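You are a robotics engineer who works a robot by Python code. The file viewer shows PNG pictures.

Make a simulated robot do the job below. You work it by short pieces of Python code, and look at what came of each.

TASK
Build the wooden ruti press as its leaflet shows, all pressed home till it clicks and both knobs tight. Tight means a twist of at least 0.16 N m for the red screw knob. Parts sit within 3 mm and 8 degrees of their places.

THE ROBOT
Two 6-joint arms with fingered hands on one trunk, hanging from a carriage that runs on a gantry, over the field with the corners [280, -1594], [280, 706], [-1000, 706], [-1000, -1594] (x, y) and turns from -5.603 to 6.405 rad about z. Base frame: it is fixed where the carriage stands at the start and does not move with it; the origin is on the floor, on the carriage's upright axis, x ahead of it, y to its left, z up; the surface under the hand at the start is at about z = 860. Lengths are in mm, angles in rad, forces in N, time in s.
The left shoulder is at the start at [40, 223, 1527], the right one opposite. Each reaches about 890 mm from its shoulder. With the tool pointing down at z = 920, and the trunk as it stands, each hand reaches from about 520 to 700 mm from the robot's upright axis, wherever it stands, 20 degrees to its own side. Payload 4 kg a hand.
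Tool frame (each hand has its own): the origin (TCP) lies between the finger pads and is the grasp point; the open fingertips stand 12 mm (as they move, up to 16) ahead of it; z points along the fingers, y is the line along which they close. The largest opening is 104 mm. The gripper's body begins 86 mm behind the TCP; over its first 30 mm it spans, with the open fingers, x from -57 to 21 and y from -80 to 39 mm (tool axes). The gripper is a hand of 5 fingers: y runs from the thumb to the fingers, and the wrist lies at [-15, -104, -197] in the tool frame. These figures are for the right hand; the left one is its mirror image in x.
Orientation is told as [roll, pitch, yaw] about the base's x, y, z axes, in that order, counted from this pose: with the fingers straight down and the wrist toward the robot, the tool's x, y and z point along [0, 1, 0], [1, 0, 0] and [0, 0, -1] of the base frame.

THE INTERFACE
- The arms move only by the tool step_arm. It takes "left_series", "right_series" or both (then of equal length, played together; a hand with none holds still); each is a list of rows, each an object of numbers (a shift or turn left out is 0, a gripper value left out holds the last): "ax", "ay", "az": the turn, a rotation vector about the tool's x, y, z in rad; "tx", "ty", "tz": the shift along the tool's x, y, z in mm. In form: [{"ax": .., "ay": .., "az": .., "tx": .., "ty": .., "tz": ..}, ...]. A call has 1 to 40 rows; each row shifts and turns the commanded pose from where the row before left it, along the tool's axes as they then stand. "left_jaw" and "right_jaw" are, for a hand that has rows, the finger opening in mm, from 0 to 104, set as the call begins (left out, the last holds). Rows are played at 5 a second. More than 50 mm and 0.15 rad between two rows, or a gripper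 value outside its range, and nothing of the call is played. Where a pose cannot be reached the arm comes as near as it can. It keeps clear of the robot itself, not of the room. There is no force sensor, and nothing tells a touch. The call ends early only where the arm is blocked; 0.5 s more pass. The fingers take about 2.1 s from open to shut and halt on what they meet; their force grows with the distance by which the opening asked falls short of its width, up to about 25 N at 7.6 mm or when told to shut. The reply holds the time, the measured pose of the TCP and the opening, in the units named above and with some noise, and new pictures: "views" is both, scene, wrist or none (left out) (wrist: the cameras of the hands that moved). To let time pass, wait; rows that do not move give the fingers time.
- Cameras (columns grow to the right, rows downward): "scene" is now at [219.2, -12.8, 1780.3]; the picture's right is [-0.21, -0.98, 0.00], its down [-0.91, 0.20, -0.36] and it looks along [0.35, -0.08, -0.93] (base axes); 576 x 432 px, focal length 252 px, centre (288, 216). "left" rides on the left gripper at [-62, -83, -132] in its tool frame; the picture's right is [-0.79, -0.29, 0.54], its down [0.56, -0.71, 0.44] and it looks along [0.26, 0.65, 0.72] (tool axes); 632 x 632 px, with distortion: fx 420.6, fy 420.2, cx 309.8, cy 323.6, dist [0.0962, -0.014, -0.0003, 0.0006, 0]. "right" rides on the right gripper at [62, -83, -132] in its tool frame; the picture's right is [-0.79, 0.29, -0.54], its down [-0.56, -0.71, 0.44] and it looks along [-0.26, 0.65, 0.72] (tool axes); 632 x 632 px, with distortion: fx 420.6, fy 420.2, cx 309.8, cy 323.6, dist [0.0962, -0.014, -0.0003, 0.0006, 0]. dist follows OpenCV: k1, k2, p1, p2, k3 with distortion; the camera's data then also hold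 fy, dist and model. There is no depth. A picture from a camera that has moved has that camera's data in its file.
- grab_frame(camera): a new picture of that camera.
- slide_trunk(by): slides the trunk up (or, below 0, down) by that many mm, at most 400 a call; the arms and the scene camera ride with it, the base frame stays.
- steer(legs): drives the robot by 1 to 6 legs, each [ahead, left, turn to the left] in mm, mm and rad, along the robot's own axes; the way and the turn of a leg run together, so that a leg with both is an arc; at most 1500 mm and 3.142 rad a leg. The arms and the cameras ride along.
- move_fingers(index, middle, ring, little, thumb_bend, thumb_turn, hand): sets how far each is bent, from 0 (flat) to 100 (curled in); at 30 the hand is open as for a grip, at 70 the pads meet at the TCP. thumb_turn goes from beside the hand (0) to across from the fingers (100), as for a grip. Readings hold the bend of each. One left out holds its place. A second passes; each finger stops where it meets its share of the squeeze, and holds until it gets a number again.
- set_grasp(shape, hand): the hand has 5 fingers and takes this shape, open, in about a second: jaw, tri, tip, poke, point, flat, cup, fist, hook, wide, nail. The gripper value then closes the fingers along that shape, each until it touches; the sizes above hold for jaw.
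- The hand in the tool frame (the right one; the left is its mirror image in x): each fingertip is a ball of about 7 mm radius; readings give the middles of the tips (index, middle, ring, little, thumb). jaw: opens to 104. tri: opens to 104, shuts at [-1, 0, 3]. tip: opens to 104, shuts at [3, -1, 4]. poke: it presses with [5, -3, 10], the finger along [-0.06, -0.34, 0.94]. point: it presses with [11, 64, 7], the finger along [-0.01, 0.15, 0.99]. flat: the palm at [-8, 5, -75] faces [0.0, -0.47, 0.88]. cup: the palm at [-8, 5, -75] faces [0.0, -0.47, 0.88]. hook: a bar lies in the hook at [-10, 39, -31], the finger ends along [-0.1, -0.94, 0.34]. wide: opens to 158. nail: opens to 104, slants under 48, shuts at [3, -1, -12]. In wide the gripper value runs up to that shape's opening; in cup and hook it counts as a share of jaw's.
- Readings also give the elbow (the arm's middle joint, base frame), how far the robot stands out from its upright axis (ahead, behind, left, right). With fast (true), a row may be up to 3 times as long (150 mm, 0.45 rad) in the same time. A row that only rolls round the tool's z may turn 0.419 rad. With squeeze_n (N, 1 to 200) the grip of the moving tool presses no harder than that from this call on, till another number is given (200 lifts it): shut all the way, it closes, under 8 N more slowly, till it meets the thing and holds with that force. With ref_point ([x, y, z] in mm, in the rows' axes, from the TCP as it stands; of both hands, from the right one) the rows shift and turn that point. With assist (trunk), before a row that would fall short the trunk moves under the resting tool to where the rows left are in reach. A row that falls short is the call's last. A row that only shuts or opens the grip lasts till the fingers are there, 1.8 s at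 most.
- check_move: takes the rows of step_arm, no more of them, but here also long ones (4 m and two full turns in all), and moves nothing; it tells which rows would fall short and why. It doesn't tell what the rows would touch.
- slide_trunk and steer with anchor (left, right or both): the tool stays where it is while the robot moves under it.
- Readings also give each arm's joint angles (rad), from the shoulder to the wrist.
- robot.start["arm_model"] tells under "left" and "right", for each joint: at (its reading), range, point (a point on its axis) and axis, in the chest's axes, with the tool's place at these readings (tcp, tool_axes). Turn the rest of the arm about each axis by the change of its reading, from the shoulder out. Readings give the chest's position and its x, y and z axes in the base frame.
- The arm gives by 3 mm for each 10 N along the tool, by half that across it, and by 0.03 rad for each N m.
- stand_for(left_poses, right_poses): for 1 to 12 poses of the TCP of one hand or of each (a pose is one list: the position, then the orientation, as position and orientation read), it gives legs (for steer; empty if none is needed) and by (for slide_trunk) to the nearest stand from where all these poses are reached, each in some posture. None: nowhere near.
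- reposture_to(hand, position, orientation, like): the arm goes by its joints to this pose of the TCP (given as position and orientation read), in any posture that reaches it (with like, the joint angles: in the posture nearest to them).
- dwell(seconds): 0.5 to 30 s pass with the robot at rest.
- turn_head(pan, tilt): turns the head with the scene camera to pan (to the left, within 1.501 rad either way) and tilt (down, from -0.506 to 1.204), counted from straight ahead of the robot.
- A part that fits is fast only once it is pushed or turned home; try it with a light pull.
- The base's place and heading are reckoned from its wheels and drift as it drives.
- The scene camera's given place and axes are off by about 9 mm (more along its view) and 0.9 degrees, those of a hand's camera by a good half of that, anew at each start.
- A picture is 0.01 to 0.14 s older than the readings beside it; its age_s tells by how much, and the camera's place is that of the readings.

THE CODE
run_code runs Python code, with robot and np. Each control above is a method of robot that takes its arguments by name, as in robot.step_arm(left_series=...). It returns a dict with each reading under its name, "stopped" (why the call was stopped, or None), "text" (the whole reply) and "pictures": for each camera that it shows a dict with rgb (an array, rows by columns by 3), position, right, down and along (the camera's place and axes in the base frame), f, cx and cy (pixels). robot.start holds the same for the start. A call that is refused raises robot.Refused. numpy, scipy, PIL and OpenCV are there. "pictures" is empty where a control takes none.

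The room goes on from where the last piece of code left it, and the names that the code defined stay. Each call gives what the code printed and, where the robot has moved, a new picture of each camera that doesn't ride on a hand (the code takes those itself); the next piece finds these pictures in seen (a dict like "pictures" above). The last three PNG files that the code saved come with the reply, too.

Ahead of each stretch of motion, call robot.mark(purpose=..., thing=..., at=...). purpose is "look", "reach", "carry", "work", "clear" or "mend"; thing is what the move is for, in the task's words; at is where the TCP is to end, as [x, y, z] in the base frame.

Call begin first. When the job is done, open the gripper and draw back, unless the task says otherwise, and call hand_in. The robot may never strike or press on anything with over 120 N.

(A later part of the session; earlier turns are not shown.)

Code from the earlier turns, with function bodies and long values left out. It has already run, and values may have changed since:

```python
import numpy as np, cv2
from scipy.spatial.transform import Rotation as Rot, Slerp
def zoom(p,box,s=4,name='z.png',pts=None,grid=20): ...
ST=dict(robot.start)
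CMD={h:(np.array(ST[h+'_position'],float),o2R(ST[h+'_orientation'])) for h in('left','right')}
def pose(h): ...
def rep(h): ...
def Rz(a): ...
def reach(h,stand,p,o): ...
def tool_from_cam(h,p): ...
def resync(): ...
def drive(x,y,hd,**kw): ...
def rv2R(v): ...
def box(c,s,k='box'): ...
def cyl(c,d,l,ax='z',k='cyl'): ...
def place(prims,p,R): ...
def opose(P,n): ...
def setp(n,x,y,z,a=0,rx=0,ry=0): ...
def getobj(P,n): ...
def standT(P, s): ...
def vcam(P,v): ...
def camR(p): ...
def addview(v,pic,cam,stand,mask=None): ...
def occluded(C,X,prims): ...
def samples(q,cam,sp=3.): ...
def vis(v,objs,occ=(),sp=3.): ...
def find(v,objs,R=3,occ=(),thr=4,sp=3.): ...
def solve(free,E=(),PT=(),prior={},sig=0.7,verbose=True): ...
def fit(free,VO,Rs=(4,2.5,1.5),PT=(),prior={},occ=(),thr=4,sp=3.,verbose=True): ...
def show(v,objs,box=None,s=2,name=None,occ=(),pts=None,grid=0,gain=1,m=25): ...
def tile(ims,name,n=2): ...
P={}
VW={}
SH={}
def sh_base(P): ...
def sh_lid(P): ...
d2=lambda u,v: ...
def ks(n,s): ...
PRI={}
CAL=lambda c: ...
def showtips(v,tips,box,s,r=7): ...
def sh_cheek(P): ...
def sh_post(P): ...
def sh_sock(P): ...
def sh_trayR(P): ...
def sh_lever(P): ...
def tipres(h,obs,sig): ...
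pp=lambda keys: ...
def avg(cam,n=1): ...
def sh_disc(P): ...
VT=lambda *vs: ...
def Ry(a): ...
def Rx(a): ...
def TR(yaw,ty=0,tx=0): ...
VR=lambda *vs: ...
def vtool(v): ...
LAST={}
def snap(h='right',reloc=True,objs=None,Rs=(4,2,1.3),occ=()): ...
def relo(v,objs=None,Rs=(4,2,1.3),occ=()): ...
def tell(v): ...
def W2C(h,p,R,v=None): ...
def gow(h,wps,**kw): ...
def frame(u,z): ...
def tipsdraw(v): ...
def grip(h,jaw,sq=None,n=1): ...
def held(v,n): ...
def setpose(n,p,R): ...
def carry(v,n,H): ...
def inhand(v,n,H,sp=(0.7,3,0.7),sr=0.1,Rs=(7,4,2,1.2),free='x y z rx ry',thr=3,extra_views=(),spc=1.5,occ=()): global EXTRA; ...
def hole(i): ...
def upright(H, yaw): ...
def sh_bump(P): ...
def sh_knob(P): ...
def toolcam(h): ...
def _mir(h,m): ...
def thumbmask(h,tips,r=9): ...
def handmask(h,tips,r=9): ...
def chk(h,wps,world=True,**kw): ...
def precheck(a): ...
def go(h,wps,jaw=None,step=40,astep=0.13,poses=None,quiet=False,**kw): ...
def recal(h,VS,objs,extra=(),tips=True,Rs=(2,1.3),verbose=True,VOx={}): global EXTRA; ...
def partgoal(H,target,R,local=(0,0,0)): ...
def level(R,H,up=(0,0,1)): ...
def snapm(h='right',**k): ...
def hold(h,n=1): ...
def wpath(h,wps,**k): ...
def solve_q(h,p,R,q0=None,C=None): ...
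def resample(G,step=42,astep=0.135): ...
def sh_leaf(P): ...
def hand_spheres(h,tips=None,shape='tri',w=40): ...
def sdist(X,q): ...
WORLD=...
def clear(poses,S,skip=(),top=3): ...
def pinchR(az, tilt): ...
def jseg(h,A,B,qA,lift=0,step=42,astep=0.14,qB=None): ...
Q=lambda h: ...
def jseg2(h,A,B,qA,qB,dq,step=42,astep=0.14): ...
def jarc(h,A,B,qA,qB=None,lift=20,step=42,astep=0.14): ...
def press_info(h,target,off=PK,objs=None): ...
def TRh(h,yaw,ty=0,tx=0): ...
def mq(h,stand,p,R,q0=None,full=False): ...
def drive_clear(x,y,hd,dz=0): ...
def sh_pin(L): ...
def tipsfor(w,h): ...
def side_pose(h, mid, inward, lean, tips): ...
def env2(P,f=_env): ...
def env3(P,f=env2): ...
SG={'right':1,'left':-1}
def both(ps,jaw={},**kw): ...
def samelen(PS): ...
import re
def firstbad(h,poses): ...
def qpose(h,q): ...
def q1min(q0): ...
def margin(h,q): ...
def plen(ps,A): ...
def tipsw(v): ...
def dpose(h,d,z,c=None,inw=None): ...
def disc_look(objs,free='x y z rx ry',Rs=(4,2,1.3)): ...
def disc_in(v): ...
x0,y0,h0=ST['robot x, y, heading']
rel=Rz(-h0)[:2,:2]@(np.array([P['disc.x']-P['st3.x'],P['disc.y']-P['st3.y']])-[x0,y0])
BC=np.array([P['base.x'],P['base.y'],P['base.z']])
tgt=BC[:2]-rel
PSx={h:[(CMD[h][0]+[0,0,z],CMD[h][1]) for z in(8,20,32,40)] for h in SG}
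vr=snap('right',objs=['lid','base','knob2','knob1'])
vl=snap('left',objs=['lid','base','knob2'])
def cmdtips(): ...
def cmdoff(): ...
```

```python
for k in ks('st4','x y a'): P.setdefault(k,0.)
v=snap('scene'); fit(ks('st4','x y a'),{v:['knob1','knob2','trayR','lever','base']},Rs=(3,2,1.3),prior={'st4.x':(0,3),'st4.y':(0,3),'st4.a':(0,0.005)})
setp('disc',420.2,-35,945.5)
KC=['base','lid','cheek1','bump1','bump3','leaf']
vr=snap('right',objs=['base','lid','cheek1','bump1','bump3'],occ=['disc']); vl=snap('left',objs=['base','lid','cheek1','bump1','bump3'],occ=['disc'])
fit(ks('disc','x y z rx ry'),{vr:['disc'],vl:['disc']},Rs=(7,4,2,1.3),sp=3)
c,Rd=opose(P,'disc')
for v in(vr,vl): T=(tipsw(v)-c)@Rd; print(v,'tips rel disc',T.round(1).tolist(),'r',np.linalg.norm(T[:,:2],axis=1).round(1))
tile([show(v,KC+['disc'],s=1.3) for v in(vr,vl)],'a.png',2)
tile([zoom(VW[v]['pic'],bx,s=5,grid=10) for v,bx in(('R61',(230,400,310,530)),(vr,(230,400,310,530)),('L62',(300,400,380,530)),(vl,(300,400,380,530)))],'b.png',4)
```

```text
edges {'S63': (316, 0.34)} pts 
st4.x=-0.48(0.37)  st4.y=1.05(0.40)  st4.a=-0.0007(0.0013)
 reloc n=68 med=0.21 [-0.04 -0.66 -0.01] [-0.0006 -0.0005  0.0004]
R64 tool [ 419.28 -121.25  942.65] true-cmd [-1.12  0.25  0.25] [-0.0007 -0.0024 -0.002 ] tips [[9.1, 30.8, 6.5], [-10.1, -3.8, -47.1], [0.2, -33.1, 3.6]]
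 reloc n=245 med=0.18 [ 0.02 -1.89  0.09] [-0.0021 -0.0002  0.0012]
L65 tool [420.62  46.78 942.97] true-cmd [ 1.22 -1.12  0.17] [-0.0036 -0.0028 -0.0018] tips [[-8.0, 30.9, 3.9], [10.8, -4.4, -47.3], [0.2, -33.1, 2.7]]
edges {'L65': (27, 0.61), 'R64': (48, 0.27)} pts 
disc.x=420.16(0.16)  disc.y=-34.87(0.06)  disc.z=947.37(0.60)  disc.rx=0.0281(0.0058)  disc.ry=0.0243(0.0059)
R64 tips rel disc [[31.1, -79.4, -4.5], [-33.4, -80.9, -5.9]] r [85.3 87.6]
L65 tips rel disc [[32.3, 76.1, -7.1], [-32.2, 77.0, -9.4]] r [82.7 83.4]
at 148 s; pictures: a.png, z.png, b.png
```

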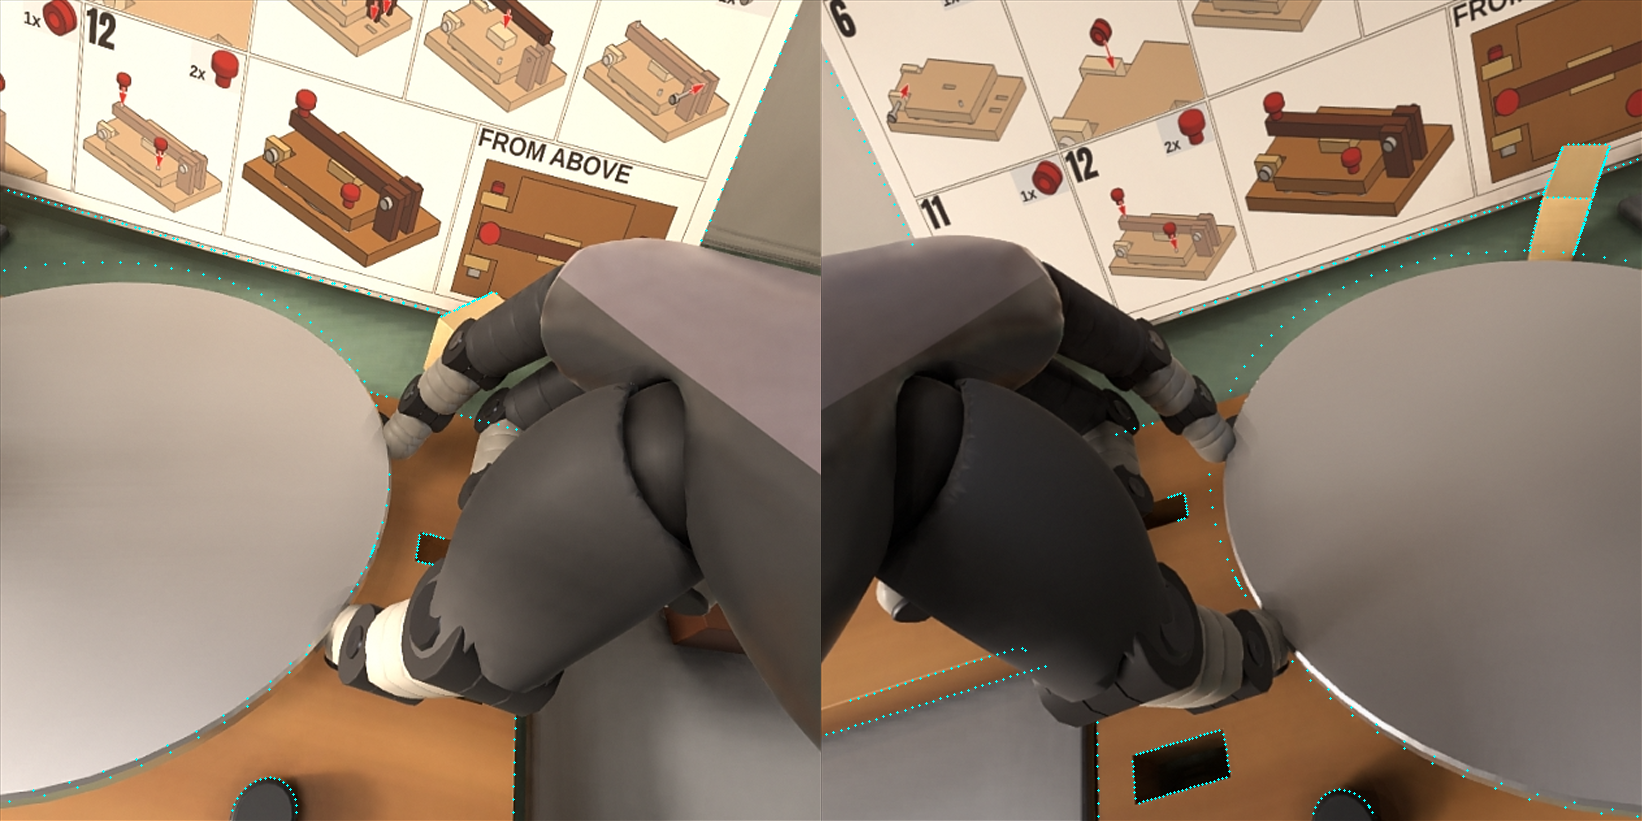

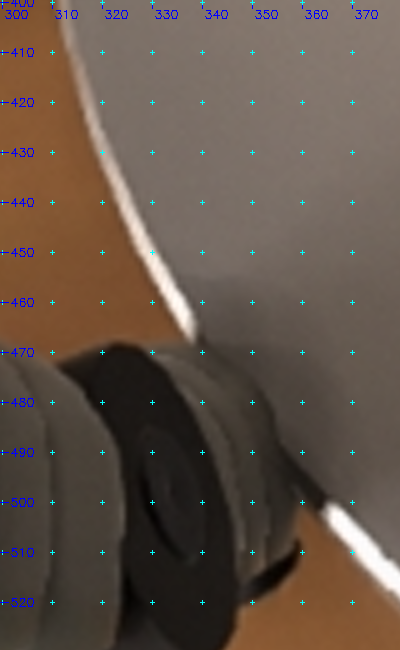

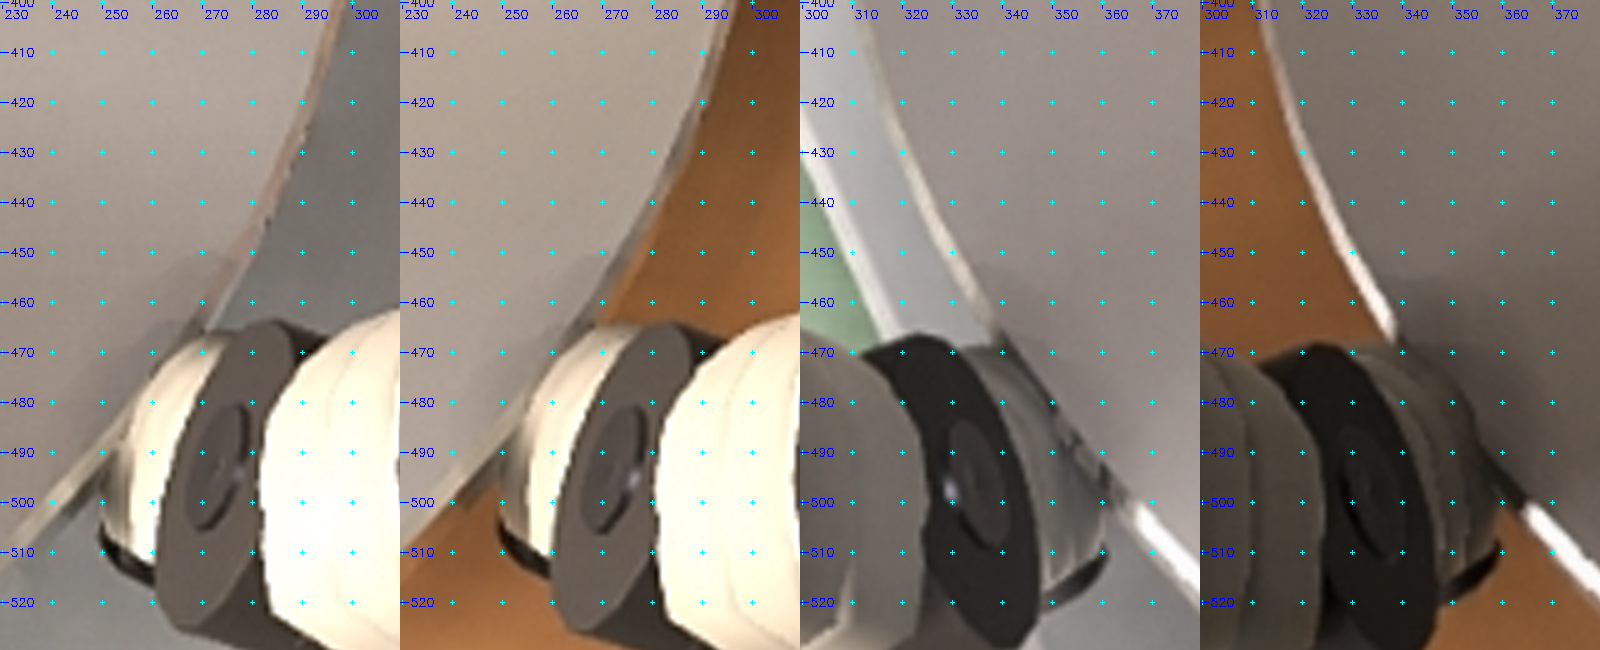

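```python
setp('disc',420.2,-35,941.5,0,0,0.02)
fit(ks('disc','x y z rx ry'),{vr:['disc'],vl:['disc']},Rs=(14,10,7,4,2,1.3),sp=3)
c,Rd=opose(P,'disc')
for v in(vr,vl): T=(tipsw(v)-c)@Rd; print(v,'tips rel disc',T.round(1).tolist(),'r',np.linalg.norm(T[:,:2],axis=1).round(1))
tile([show(v,KC+['disc'],s=1.3) for v in(vr,vl)],'a.png',2)
```

```text
edges {'L65': (54, 0.28), 'R64': (57, 0.49)} pts 
disc.x=420.97(0.14)  disc.y=-35.85(0.07)  disc.z=941.32(0.47)  disc.rx=-0.0358(0.0027)  disc.ry=0.0474(0.0048)
R64 tips rel disc [[30.3, -78.2, -2.8], [-34.2, -79.6, -5.8]] r [83.8 86.7]
L65 tips rel disc [[31.2, 77.2, 4.5], [-33.2, 78.2, 0.8]] r [83.3 84.9]
at 148 s; pictures: a.png
```

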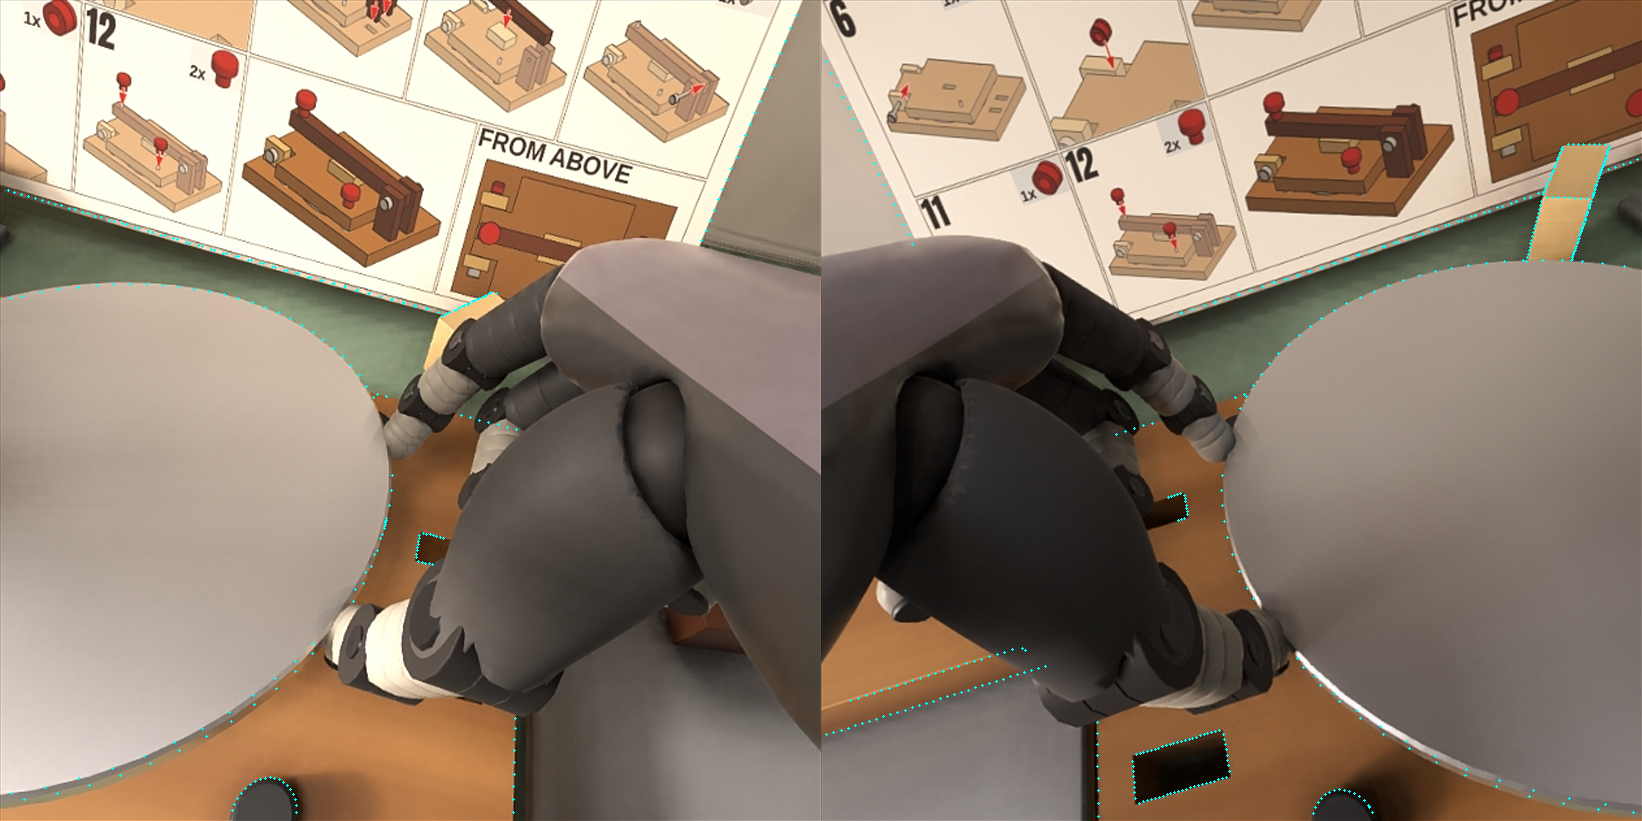

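```python
tile([show(vr,['disc'],box=(0,300,320,632),s=2.6,gain=1.1),show(vl,['disc'],box=(290,300,610,632),s=2.6,gain=1.5)],'a.png',2)
```

```text
at 148 s; pictures: a.png
```

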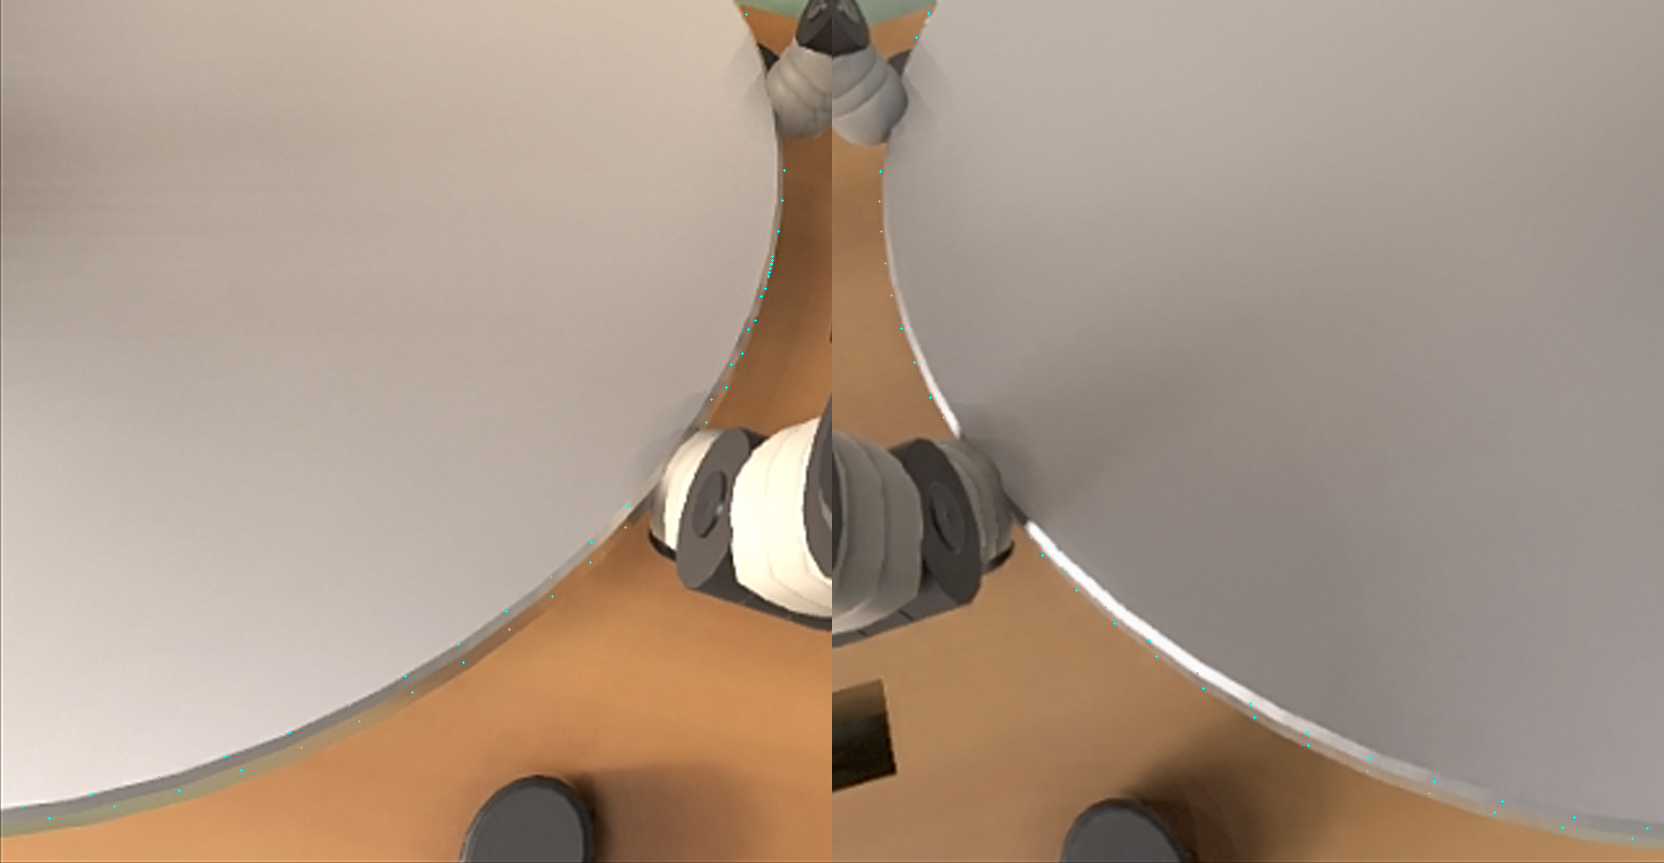

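```python
P['dch']=1.0; P['dd']=160.; P['dt']=8.
def sh_disc(P): return [cyl((0,0,-(P['dch']+P['dt'])/2),P['dd'],P['dt']-P['dch']),cyl((0,0,-P['dch']/2),P['dd']-2*P['dch'],P['dch'])]
SH['disc']=sh_disc
sv=[P[k] for k in ks('disc','x y z a rx ry')]
setp('disc',340.68,363.9,888.8)
fit(ks('disc','x y z')+['dd','dt','dch'],{v:['disc'] for v in('R53','L54','R55','L56')},Rs=(1.5,1.0),sp=2,prior={'dd':(160,0.5),'dt':(8,0.5),'dch':(1,0.3)})
tile([show('R55',['disc'],box=(0,330,320,632),s=2.6,gain=1.1),show('L56',['disc'],box=(290,330,610,632),s=2.6,gain=1.5)],'b.png',2)
setp('disc',*sv); P['disc.z']+=0.7
fit(ks('disc','x y z rx ry'),{vr:['disc'],vl:['disc']},Rs=(2.5,1.5,1.0),sp=2)
c,Rd=opose(P,'disc')
for v in(vr,vl): T=(tipsw(v)-c)@Rd; print(v,'tips rel disc',T.round(1).tolist(),'r',np.linalg.norm(T[:,:2],axis=1).round(1))
tile([show(vr,['disc'],box=(0,200,320,632),s=2.4,gain=1.1),show(vl,['disc'],box=(290,200,610,632),s=2.4,gain=1.5)],'a.png',2)
```

```text
edges {'R55': (141, 0.25), 'R53': (155, 0.29), 'L56': (145, 0.21), 'L54': (136, 0.15)} pts 
disc.x=340.86(0.06)  disc.y=363.93(0.02)  disc.z=889.11(0.10)  dd=160.71(0.06)  dt=8.10(0.28)  dch=1.01(0.04)
edges {'L65': (104, 0.41), 'R64': (122, 0.31)} pts 
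disc.x=420.20(0.10)  disc.y=-36.02(0.05)  disc.z=943.54(0.33)  disc.rx=-0.0201(0.0016)  disc.ry=0.0529(0.0034)
R64 tips rel disc [[31.1, -78.0, -3.6], [-33.4, -79.5, -6.9]] r [84.  86.2]
L65 tips rel disc [[32.1, 77.5, 1.3], [-32.3, 78.4, -2.8]] r [83.9 84.8]
at 148 s; pictures: b.png, a.png
```

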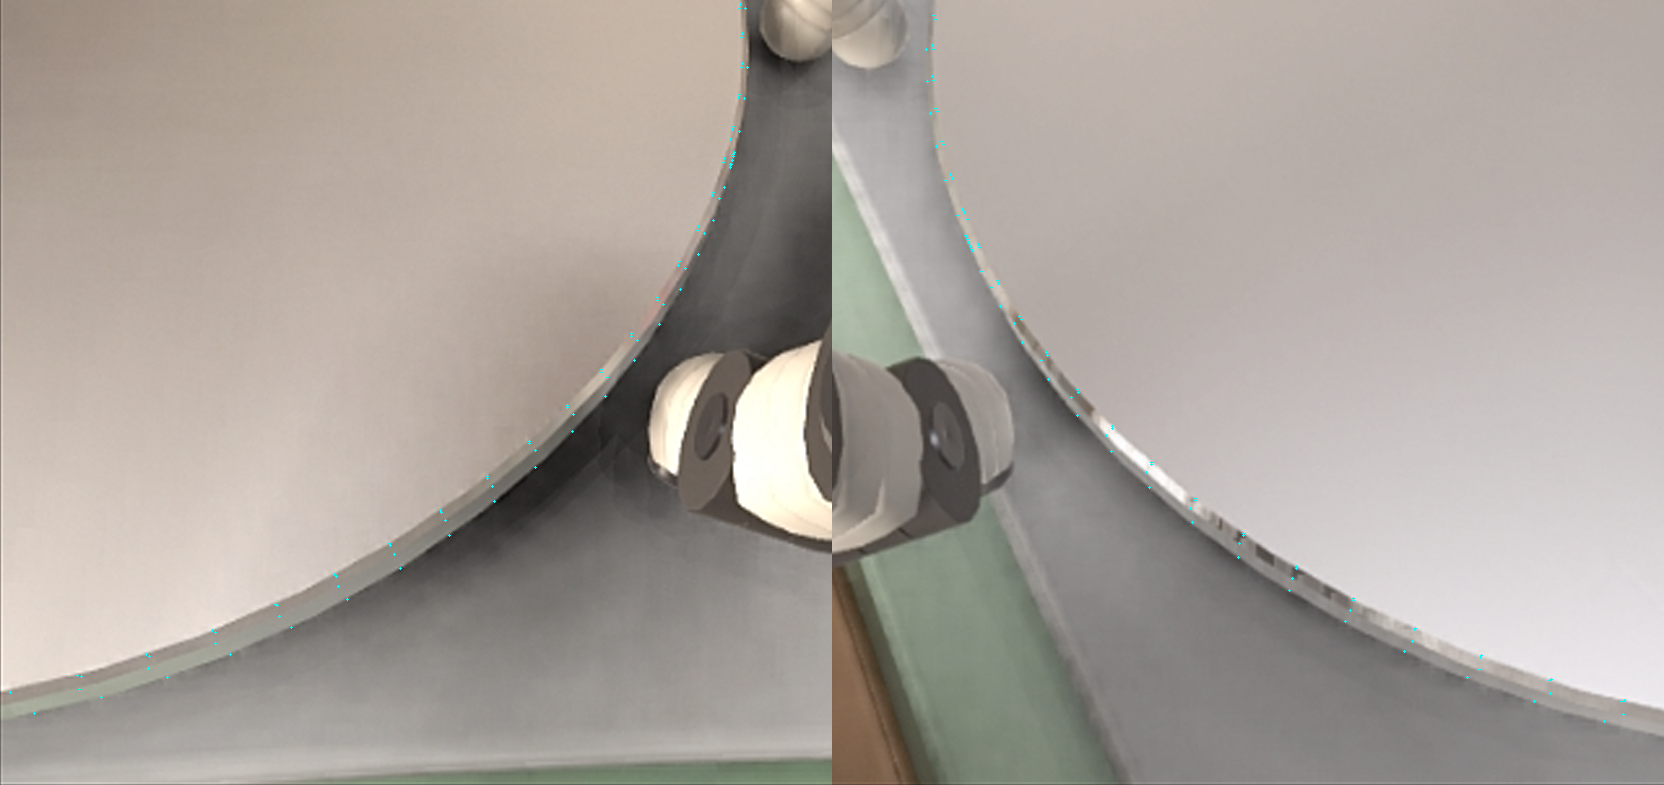

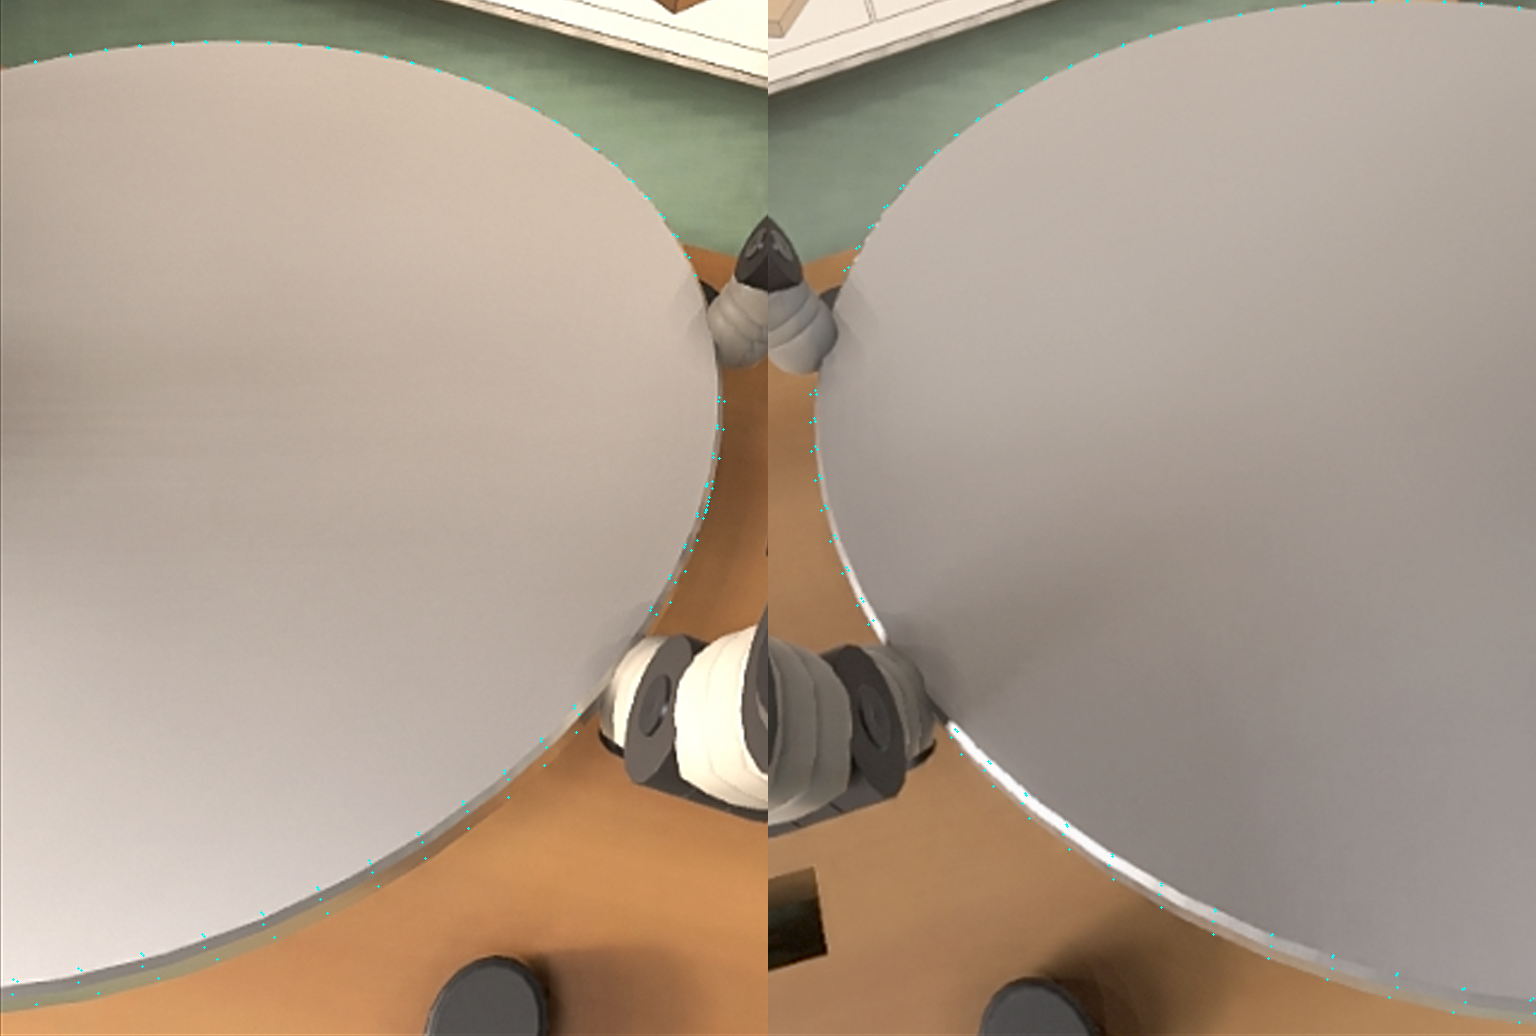

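```python
KB4=['base','lid','cheek1','bump1','bump2','bump3','bump4']
def dfit(vr,vl,Rs=(3,2,1.3,1.0)):
    fit(ks('disc','x y z rx ry')+VT(vr,vl)+VR(vr,vl),{vr:KB4+['disc'],vl:KB4+['disc']},Rs=Rs,sp=2,prior=PRI)
    c,Rd=opose(P,'disc')
    for v in(vr,vl): T=(tipsw(v)-c)@Rd; print(v,'tips rel disc',T.round(1).tolist(),'r',np.linalg.norm(T[:,:2],axis=1).round(1))
    print('peg end rel hole',(c+Rd@[0,0,-20]-BC).round(2))
dfit(vr,vl)
def rigid(n,goal_p,goal_R,fr,local=(0,0,0)):
    # both hands move as one body so that part n comes to the goal
    c,Rd=opose(P,n); c=c+Rd@np.array(local,float); rv=Rot.from_matrix(goal_R@Rd.T).as_rotvec(); out={}
    for h in SG:
        pt,Rt=vtool(LAST[h]); pc0,Rc0=VW[LAST[h]]['cmd']; o=[]
        for s in fr:
            Rs_=rv2R(rv*min(1,s*1.3)); o.append((c+(np.array(goal_p)-c)*s+Rs_@(pc0-pt)+Rs_@(pt-c),Rs_@Rc0))
        out[h]=o
    return out
c,Rd=opose(P,'disc'); gR=level(np.eye(3),(None,Rd))@Rd
PSx=rigid('disc',[BC[0],BC[1],911.5],gR,[0.2,0.5,0.8,1.0])
for h in SG: print(h,PSx[h][-1][0].round(1),CMD[h][0].round(1),clear(PSx[h],hand_spheres(h,ST[h+'_fingertips'])))
```

```text
edges {'L65': (472, 0.21), 'R64': (235, 0.24)} pts 
disc.x=420.05(0.11)  disc.y=-36.23(0.09)  disc.z=942.65(0.33)  disc.rx=-0.0215(0.0019)  disc.ry=0.0416(0.0032)  R64.t0=-0.04(0.23)  R64.t1=-1.01(0.27)  R64.t2=-0.39(0.24)  L65.t0=-0.15(0.20)  L65.t1=-1.35(0.20)  L65.t2=-0.21(0.21)  R64.r0=0.0000(0.0012)  R64.r1=-0.0011(0.0013)  R64.r2=0.0005(0.0008)  L65.r0=-0.0036(0.0008)  L65.r1=-0.0012(0.0011)  L65.r2=0.0004(0.0003)
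R64 tips rel disc [[31.3, -78.0, -3.5], [-33.2, -79.5, -6.1]] r [84.1 86.2]
L65 tips rel disc [[32.2, 77.9, 1.8], [-32.2, 78.9, -1.7]] r [84.3 85.2]
peg end rel hole [-0.98 -3.   35.36]
right [ 420.6 -118.9  909.4] [ 420.4 -121.5  942.4] [(10.3, 'base', 14, 3), (23.8, 'bump3', 14, 3), (25.1, 'bump4', 10, 3)]
left [419.5  50.4 913.4] [419.4  47.9 942.8] [(14.7, 'base', 14, 3), (24.6, 'bump1', 14, 3), (29.1, 'bump2', 10, 3)]
at 148 s; pictures: none, as the robot has not moved
```

```python
both(PSx)
setp('disc',BC[0],BC[1],911.0)
vr=snap('right',objs=KB4,occ=['disc']); vl=snap('left',objs=KB4,occ=['disc'])
fit(ks('disc','x y z rx ry'),{vr:['disc'],vl:['disc']},Rs=(10,7,4,2),sp=3)
dfit(vr,vl)
tile([show(v,KB4+['disc'],s=1.3) for v in(vr,vl)],'a.png',2)
```

```text
right pos [ 418.4 -118.2  909.1] ori [ 0.44  -0.015 -0.122] d [-2.2  0.7 -0.3] da [-0.005  0.004 -0.003] w 50.7 t 149.4 chest [-281.9, -34.8, 1380.4]
left pos [420.   49.4 914.4] ori [-0.336 -0.029  0.111] d [ 0.5 -1.   1. ] da [-0.    -0.003 -0.003] w 49.8 t 149.4 chest [-281.9, -34.8, 1380.4]
 reloc n=163 med=0.17 [ 0.18 -0.82  0.18] [-0.0008 -0.0015 -0.0001]
R66 tool [ 419.66 -118.8   909.88] true-cmd [-0.94  0.1   0.45] [-0.0065  0.0036 -0.0055] tips [[7.4, 32.4, 3.7], [-10.1, -3.8, -47.1], [0.2, -33.1, 3.6]]
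 reloc n=294 med=0.37 [-0.43 -1.05 -0.21] [-0.0052 -0.0004 -0.001 ]
L67 tool [421.12  50.02 914.88] true-cmd [ 1.62 -0.43  1.45] [-0.0027 -0.0028 -0.004 ] tips [[-8.0, 30.9, 3.9], [10.8, -4.4, -47.3], [0.2, -33.1, 2.7]]
edges {'L67': (124, 0.34), 'R66': (136, 0.25)} pts 
disc.x=420.43(0.13)  disc.y=-33.59(0.05)  disc.z=912.80(0.39)  disc.rx=0.0039(0.0019)  disc.ry=-0.0015(0.0041)
edges {'L67': (551, 0.28), 'R66': (364, 0.18)} pts 
disc.x=420.62(0.11)  disc.y=-33.82(0.06)  disc.z=912.45(0.30)  disc.rx=0.0017(0.0017)  disc.ry=-0.0028(0.0032)  R66.t0=0.18(0.15)  R66.t1=-0.93(0.16)  R66.t2=0.12(0.21)  L67.t0=-0.64(0.15)  L67.t1=-1.69(0.15)  L67.t2=-0.42(0.19)  R66.r0=-0.0006(0.0008)  R66.r1=-0.0018(0.0010)  R66.r2=0.0002(0.0005)  L67.r0=-0.0047(0.0007)  L67.r1=-0.0014(0.0010)  L67.r2=-0.0020(0.0003)
R66 tips rel disc [[32.2, -80.9, -2.2], [-33.5, -79.3, -6.1]] r [87.  86.1]
L67 tips rel disc [[32.2, 77.8, 2.0], [-32.3, 78.9, -1.3]] r [84.2 85.2]
peg end rel hole [ 0.48 -0.13  5.15]
at 149 s; pictures: scene, a.png
```

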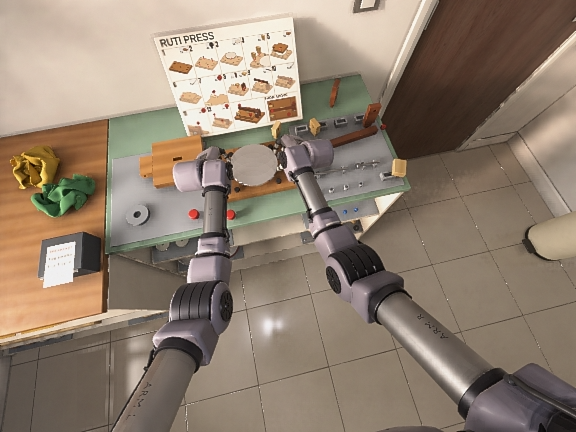

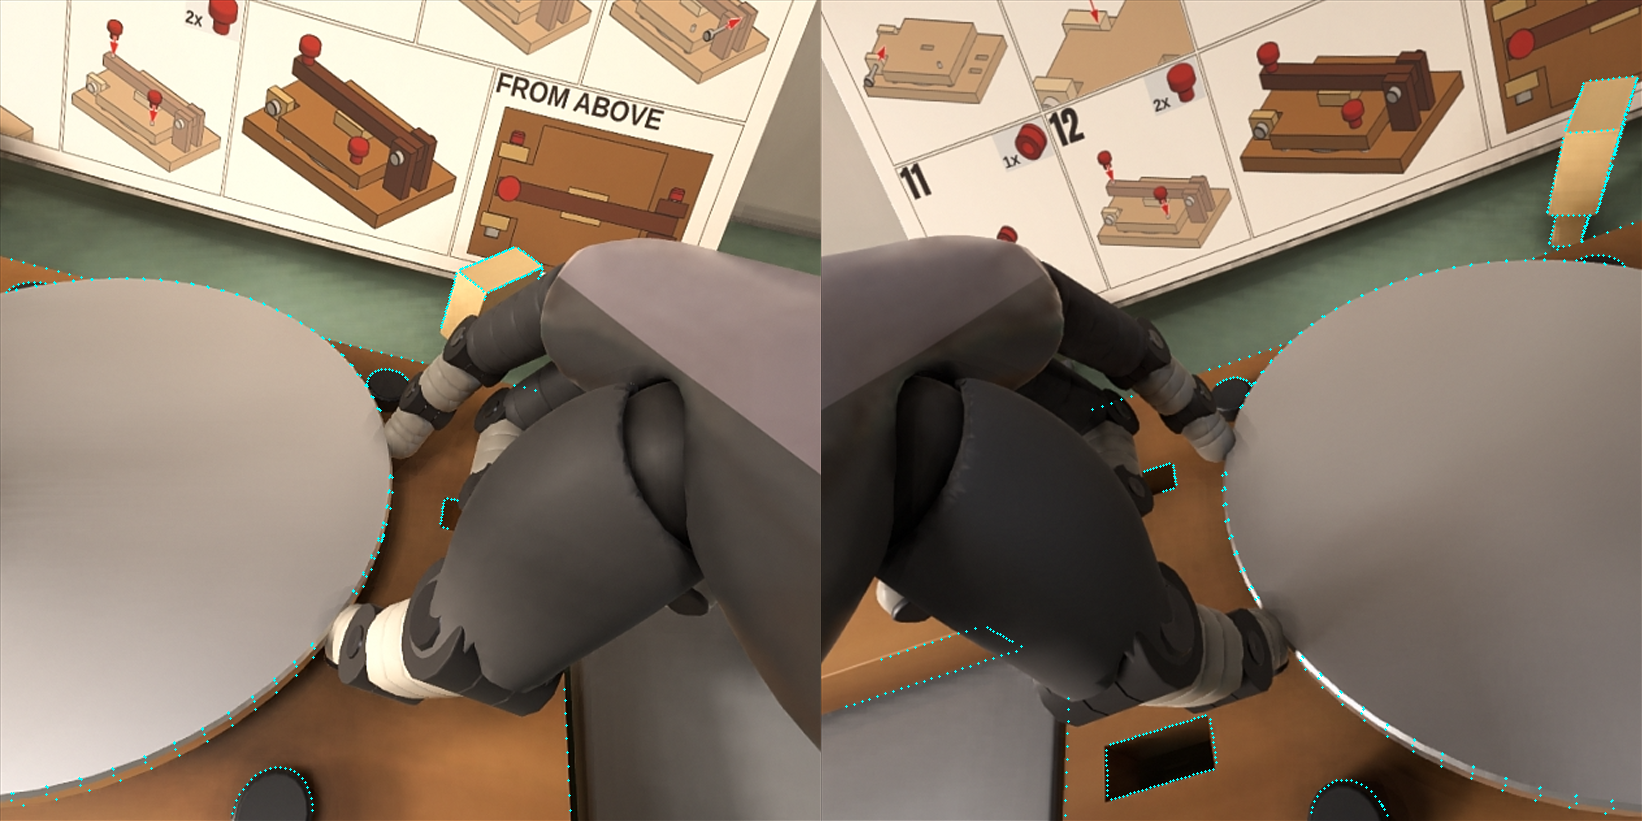

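```python
PSx={h:[(CMD[h][0]+[-0.45,0.1,-z],CMD[h][1]) for z in(2.5,4.5,6.5,8.5,10.3)] for h in SG}
both(PSx)
P['disc.z']-=10
vr=snap('right',objs=KB4,occ=['disc']); vl=snap('left',objs=KB4,occ=['disc'])
fit(ks('disc','x y z rx ry'),{vr:['disc'],vl:['disc']},Rs=(10,7,4,2),sp=3)
dfit(vr,vl)
tile([show(v,KB4+['disc'],s=1.3) for v in(vr,vl)],'a.png',2)
```

```text
right pos [ 418.9 -119.1  902.4] ori [ 0.437 -0.013 -0.121] d [-1.2 -0.3  3.3] da [-0.008  0.007 -0.002] w 49.8 t 150.9 chest [-281.8, -34.8, 1380.5]
left pos [419.3  48.  903.4] ori [-0.334 -0.029  0.111] d [ 0.2 -2.5  0.3] da [ 0.002 -0.003 -0.003] w 49.7 t 150.9 chest [-281.8, -34.8, 1380.5]
 reloc n=205 med=0.17 [ 0.92 -0.89  1.05] [-0.0009 -0.0014 -0.0024]
R68 tool [ 419.9 -118.8  901.3] true-cmd [-0.24  0.    2.17] [-0.0077  0.0055 -0.0073] tips [[7.6, 31.5, 4.7], [-10.1, -3.8, -47.1], [-0.3, -34.3, 2.8]]
 reloc n=335 med=0.23 [-0.6  -1.44  0.02] [-0.0016 -0.0033  0.0008]
L69 tool [420.74  48.77 903.9 ] true-cmd [ 1.69 -1.78  0.76] [ 0.0003 -0.0051 -0.0025] tips [[-8.0, 30.9, 3.9], [10.8, -4.4, -47.3], [0.2, -33.1, 2.7]]
edges {'L69': (126, 0.32), 'R68': (137, 0.54)} pts 
disc.x=420.24(0.13)  disc.y=-34.25(0.06)  disc.z=903.22(0.39)  disc.rx=-0.0087(0.0019)  disc.ry=0.0102(0.0042)
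edges {'L69': (584, 0.24), 'R68': (442, 0.19)} pts 
disc.x=420.49(0.11)  disc.y=-34.06(0.06)  disc.z=902.04(0.32)  disc.rx=-0.0117(0.0017)  disc.ry=-0.0025(0.0034)  R68.t0=0.98(0.13)  R68.t1=-1.38(0.15)  R68.t2=0.60(0.20)  L69.t0=-0.83(0.13)  L69.t1=-1.26(0.13)  L69.t2=-0.28(0.16)  R68.r0=0.0001(0.0007)  R68.r1=-0.0028(0.0010)  R68.r2=-0.0010(0.0004)  L69.r0=-0.0016(0.0006)  L69.r1=-0.0050(0.0009)  L69.r2=0.0003(0.0003)
R68 tips rel disc [[32.0, -80.1, -2.6], [-34.2, -79.8, -5.1]] r [86.2 86.8]
L69 tips rel disc [[32.0, 77.6, 2.5], [-32.5, 78.6, -1.0]] r [83.9 85.1]
peg end rel hole [ 0.35 -0.64 -5.27]
at 151 s; pictures: scene, a.png
```

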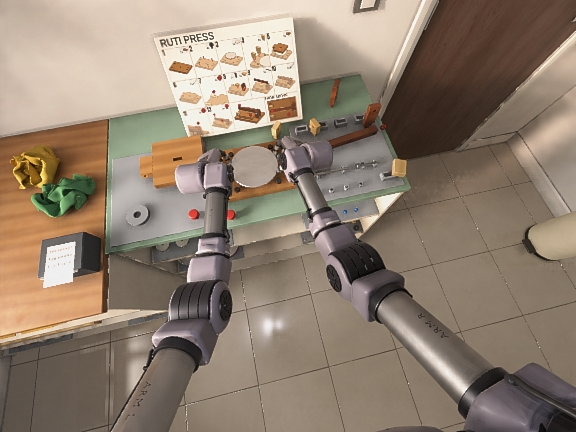

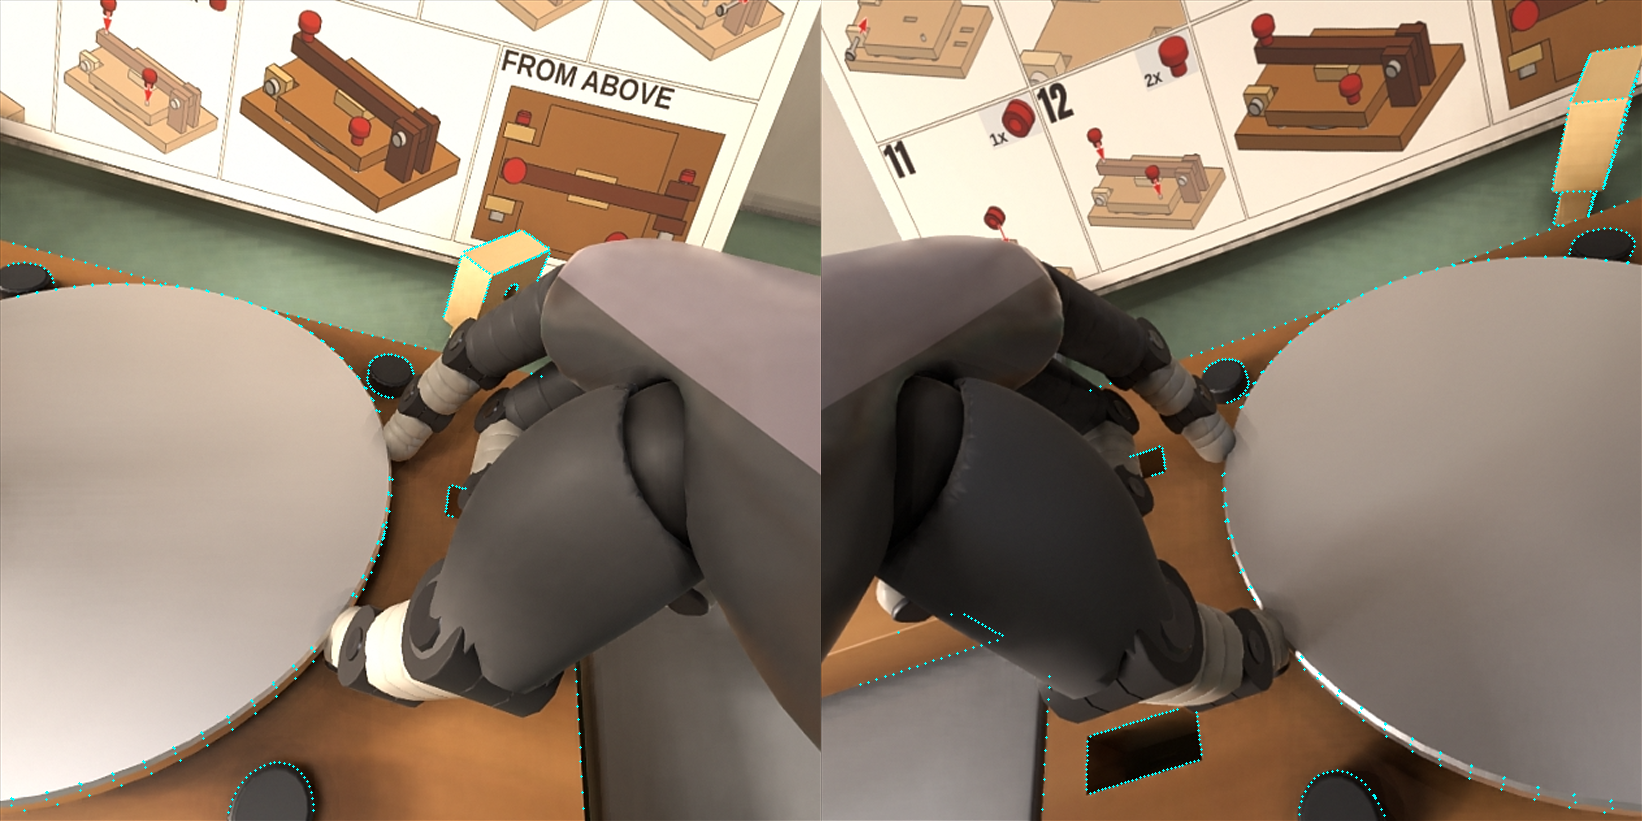

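```python
print({k:round(v,2) for k,v in P.items() if '.' not in k})
def slotp(x,y): p,R=opose(P,'base'); return p+R@np.array([x,y,0.])
S1=slotp(45,115); S2=slotp(-45,115); print(S1,S2)
def gp(n,yaw,ty=0,dz=24,tx=0):
    R=TR(yaw,ty,tx); p=np.array(opose(P,n)[0] if isinstance(n,str) else n)+[0,0,dz]
    return p-R@np.array([-1,0,3.]),R
best=[]
import itertools
for x,y,hd,cz in itertools.product((-160,-100,-40),(60,150,240),(-0.3,0,0.25),(1380,1457)):
  for ty in (0,0.25,-0.25):
    ms=[]
    for n,yaw in(('cheek1',0.883),('cheek2',-1.232),('cheek2',1.91),('cheek2',0.339),(S1,0),(S2,0),(S2,np.pi/2),(S1,np.pi/2)):
        q=solve_q('right',*gp(n,yaw,ty),np.array([0,0.5,0,1.5,0.4,-1,0]),(np.array([x,y,cz]),Rz(hd)))
        ms.append(-1 if q is None else round(margin('right',q),2))
    sc=min(ms[0],ms[4],max(min(max(ms[1],ms[2]),ms[5]),min(ms[3],ms[6])))
    best.append((sc,x,y,hd,cz,ty,ms))
best.sort(key=lambda b:-b[0])
for b in best[:14]: print(b[:6],[float(m) for m in b[6]])
```

```text
{'bw': 190, 'bl': 284, 'bt': 24.88, 's1x': 45, 's1y': 115, 's2x': 22, 's2y': -115, 'sw': 12.35, 'sl': 30.47, 'hx': 70, 'hy': 70, 'hc': 0, 'hd': 8.41, 'cd': 20.73, 'lt': 23.3, 'lw': 170, 'll': 170, 'tl': 42.81, 'tw': 70, 'lsy': 0, 'ux': -60.35, 'uy': -55.55, 'uh': 11.04, 'ud': 7.99, 'lhy': 115.81, 'lhz': -11.13, 'phd': 8.45, 'ch': 35.88, 'ct': 17.88, 'cw': 39.46, 'tn': 19.58, 'chz': 20.03, 'ph': 79.5, 'pt': 17.64, 'pw': 39.31, 'phz': 64.11, 'kh': 19.42, 'kw': 25.79, 'kl': 43.39, 'kw2': 14.04, 'kl2': 31.61, 'trw': 330, 'trl': 330, 'vl': 251.27, 've': 14, 'vw': 23.73, 'vh': 23.3, 'vs': 220.87, 'mh': 7.66, 'md': 17.53, 'ml': 12.0, 'nl': 16.87, 'nh': 14.84, 'nd': 31.64, 'ns': 17.58, 'dd': 160.71, 'dt': 8.1, 'ms': 7.81, 'mf': 15.78, 'fh': 305, 'fw': 422, 'qh': 28, 'qw': 40, 'ql': 55, 'qn': 20,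 'ih': 10, 'id': 16, 'iL': 122, 'iS': 76, 'is': 8, 'dch': 1.01}
[465.42368362  81.25079485 887.30771603] [375.42386785  81.43290152 887.30771603]
(np.float64(0.22), -40, 240, 0.25, 1380, 0.25) [0.6, 0.82, -1.0, 1.01, 0.3, 0.21, 0.22, 0.17]
(np.float64(0.17), -100, 240, 0.25, 1380, 0) [0.76, 0.7, -1.0, 1.02, 0.17, 0.07, 0.36, 0.33]
(np.float64(0.12), -40, 240, 0.25, 1457, 0) [0.83, 0.72, -1.0, 1.03, 0.12, 0.02, 0.49, 0.47]
(np.float64(0.11), -40, 240, 0.25, 1380, 0) [0.85, 0.6, -1.0, 1.02, 0.11, -0.03, 0.42, 0.34]
(np.float64(0.1), -160, 240, 0.25, 1380, -0.25) [0.85, -1.0, -1.0, 0.88, 0.1, 0.0, 0.53, 0.52]
(np.float64(0.07), -100, 240, 0.25, 1457, -0.25) [0.77, -1.0, -1.0, 0.88, 0.07, -0.03, 0.48, 0.46]
(np.float64(0.04), -100, 150, 0.25, 1380, 0.25) [0.62, 0.65, -1.0, 0.95, 0.04, -0.09, 0.12, 0.21]
(np.float64(0.04), -100, 240, 0.25, 1380, -0.25) [0.85, 0.66, -1.0, 1.02, 0.04, -0.09, 0.48, 0.52]
(np.float64(0.01), -160, 150, 0.25, 1380, 0) [0.66, 0.66, -1.0, 0.9, 0.01, -0.13, 0.27, 0.4]
(np.float64(0.01), -40, 240, 0.25, 1457, -0.25) [0.82, 0.69, -1.0, 0.97, 0.01, -0.11, 0.48, 0.47]
(np.float64(0.0), -40, 150, 0.25, 1457, 0.25) [0.74, 0.61, -1.0, 0.97, 0.0, -0.12, 0.22, 0.29]
(np.float64(-0.02), -160, 150, 0.25, 1457, -0.25) [0.67, -1.0, -1.0, 0.74, -0.02, -0.15, 0.22, 0.32]
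(np.float64(-0.04), -100, 150, 0.25, 1457, 0) [0.71, 0.57, -1.0, 0.83, -0.04, -0.16, 0.22, 0.31]
(np.float64(-0.04), -40, 150, 0.25, 1380, 0.25) [0.64, 0.65, -1.0, 1.08, -0.04, -0.22, 0.09, 0.14]
at 151 s; pictures: none, as the robot has not moved
```

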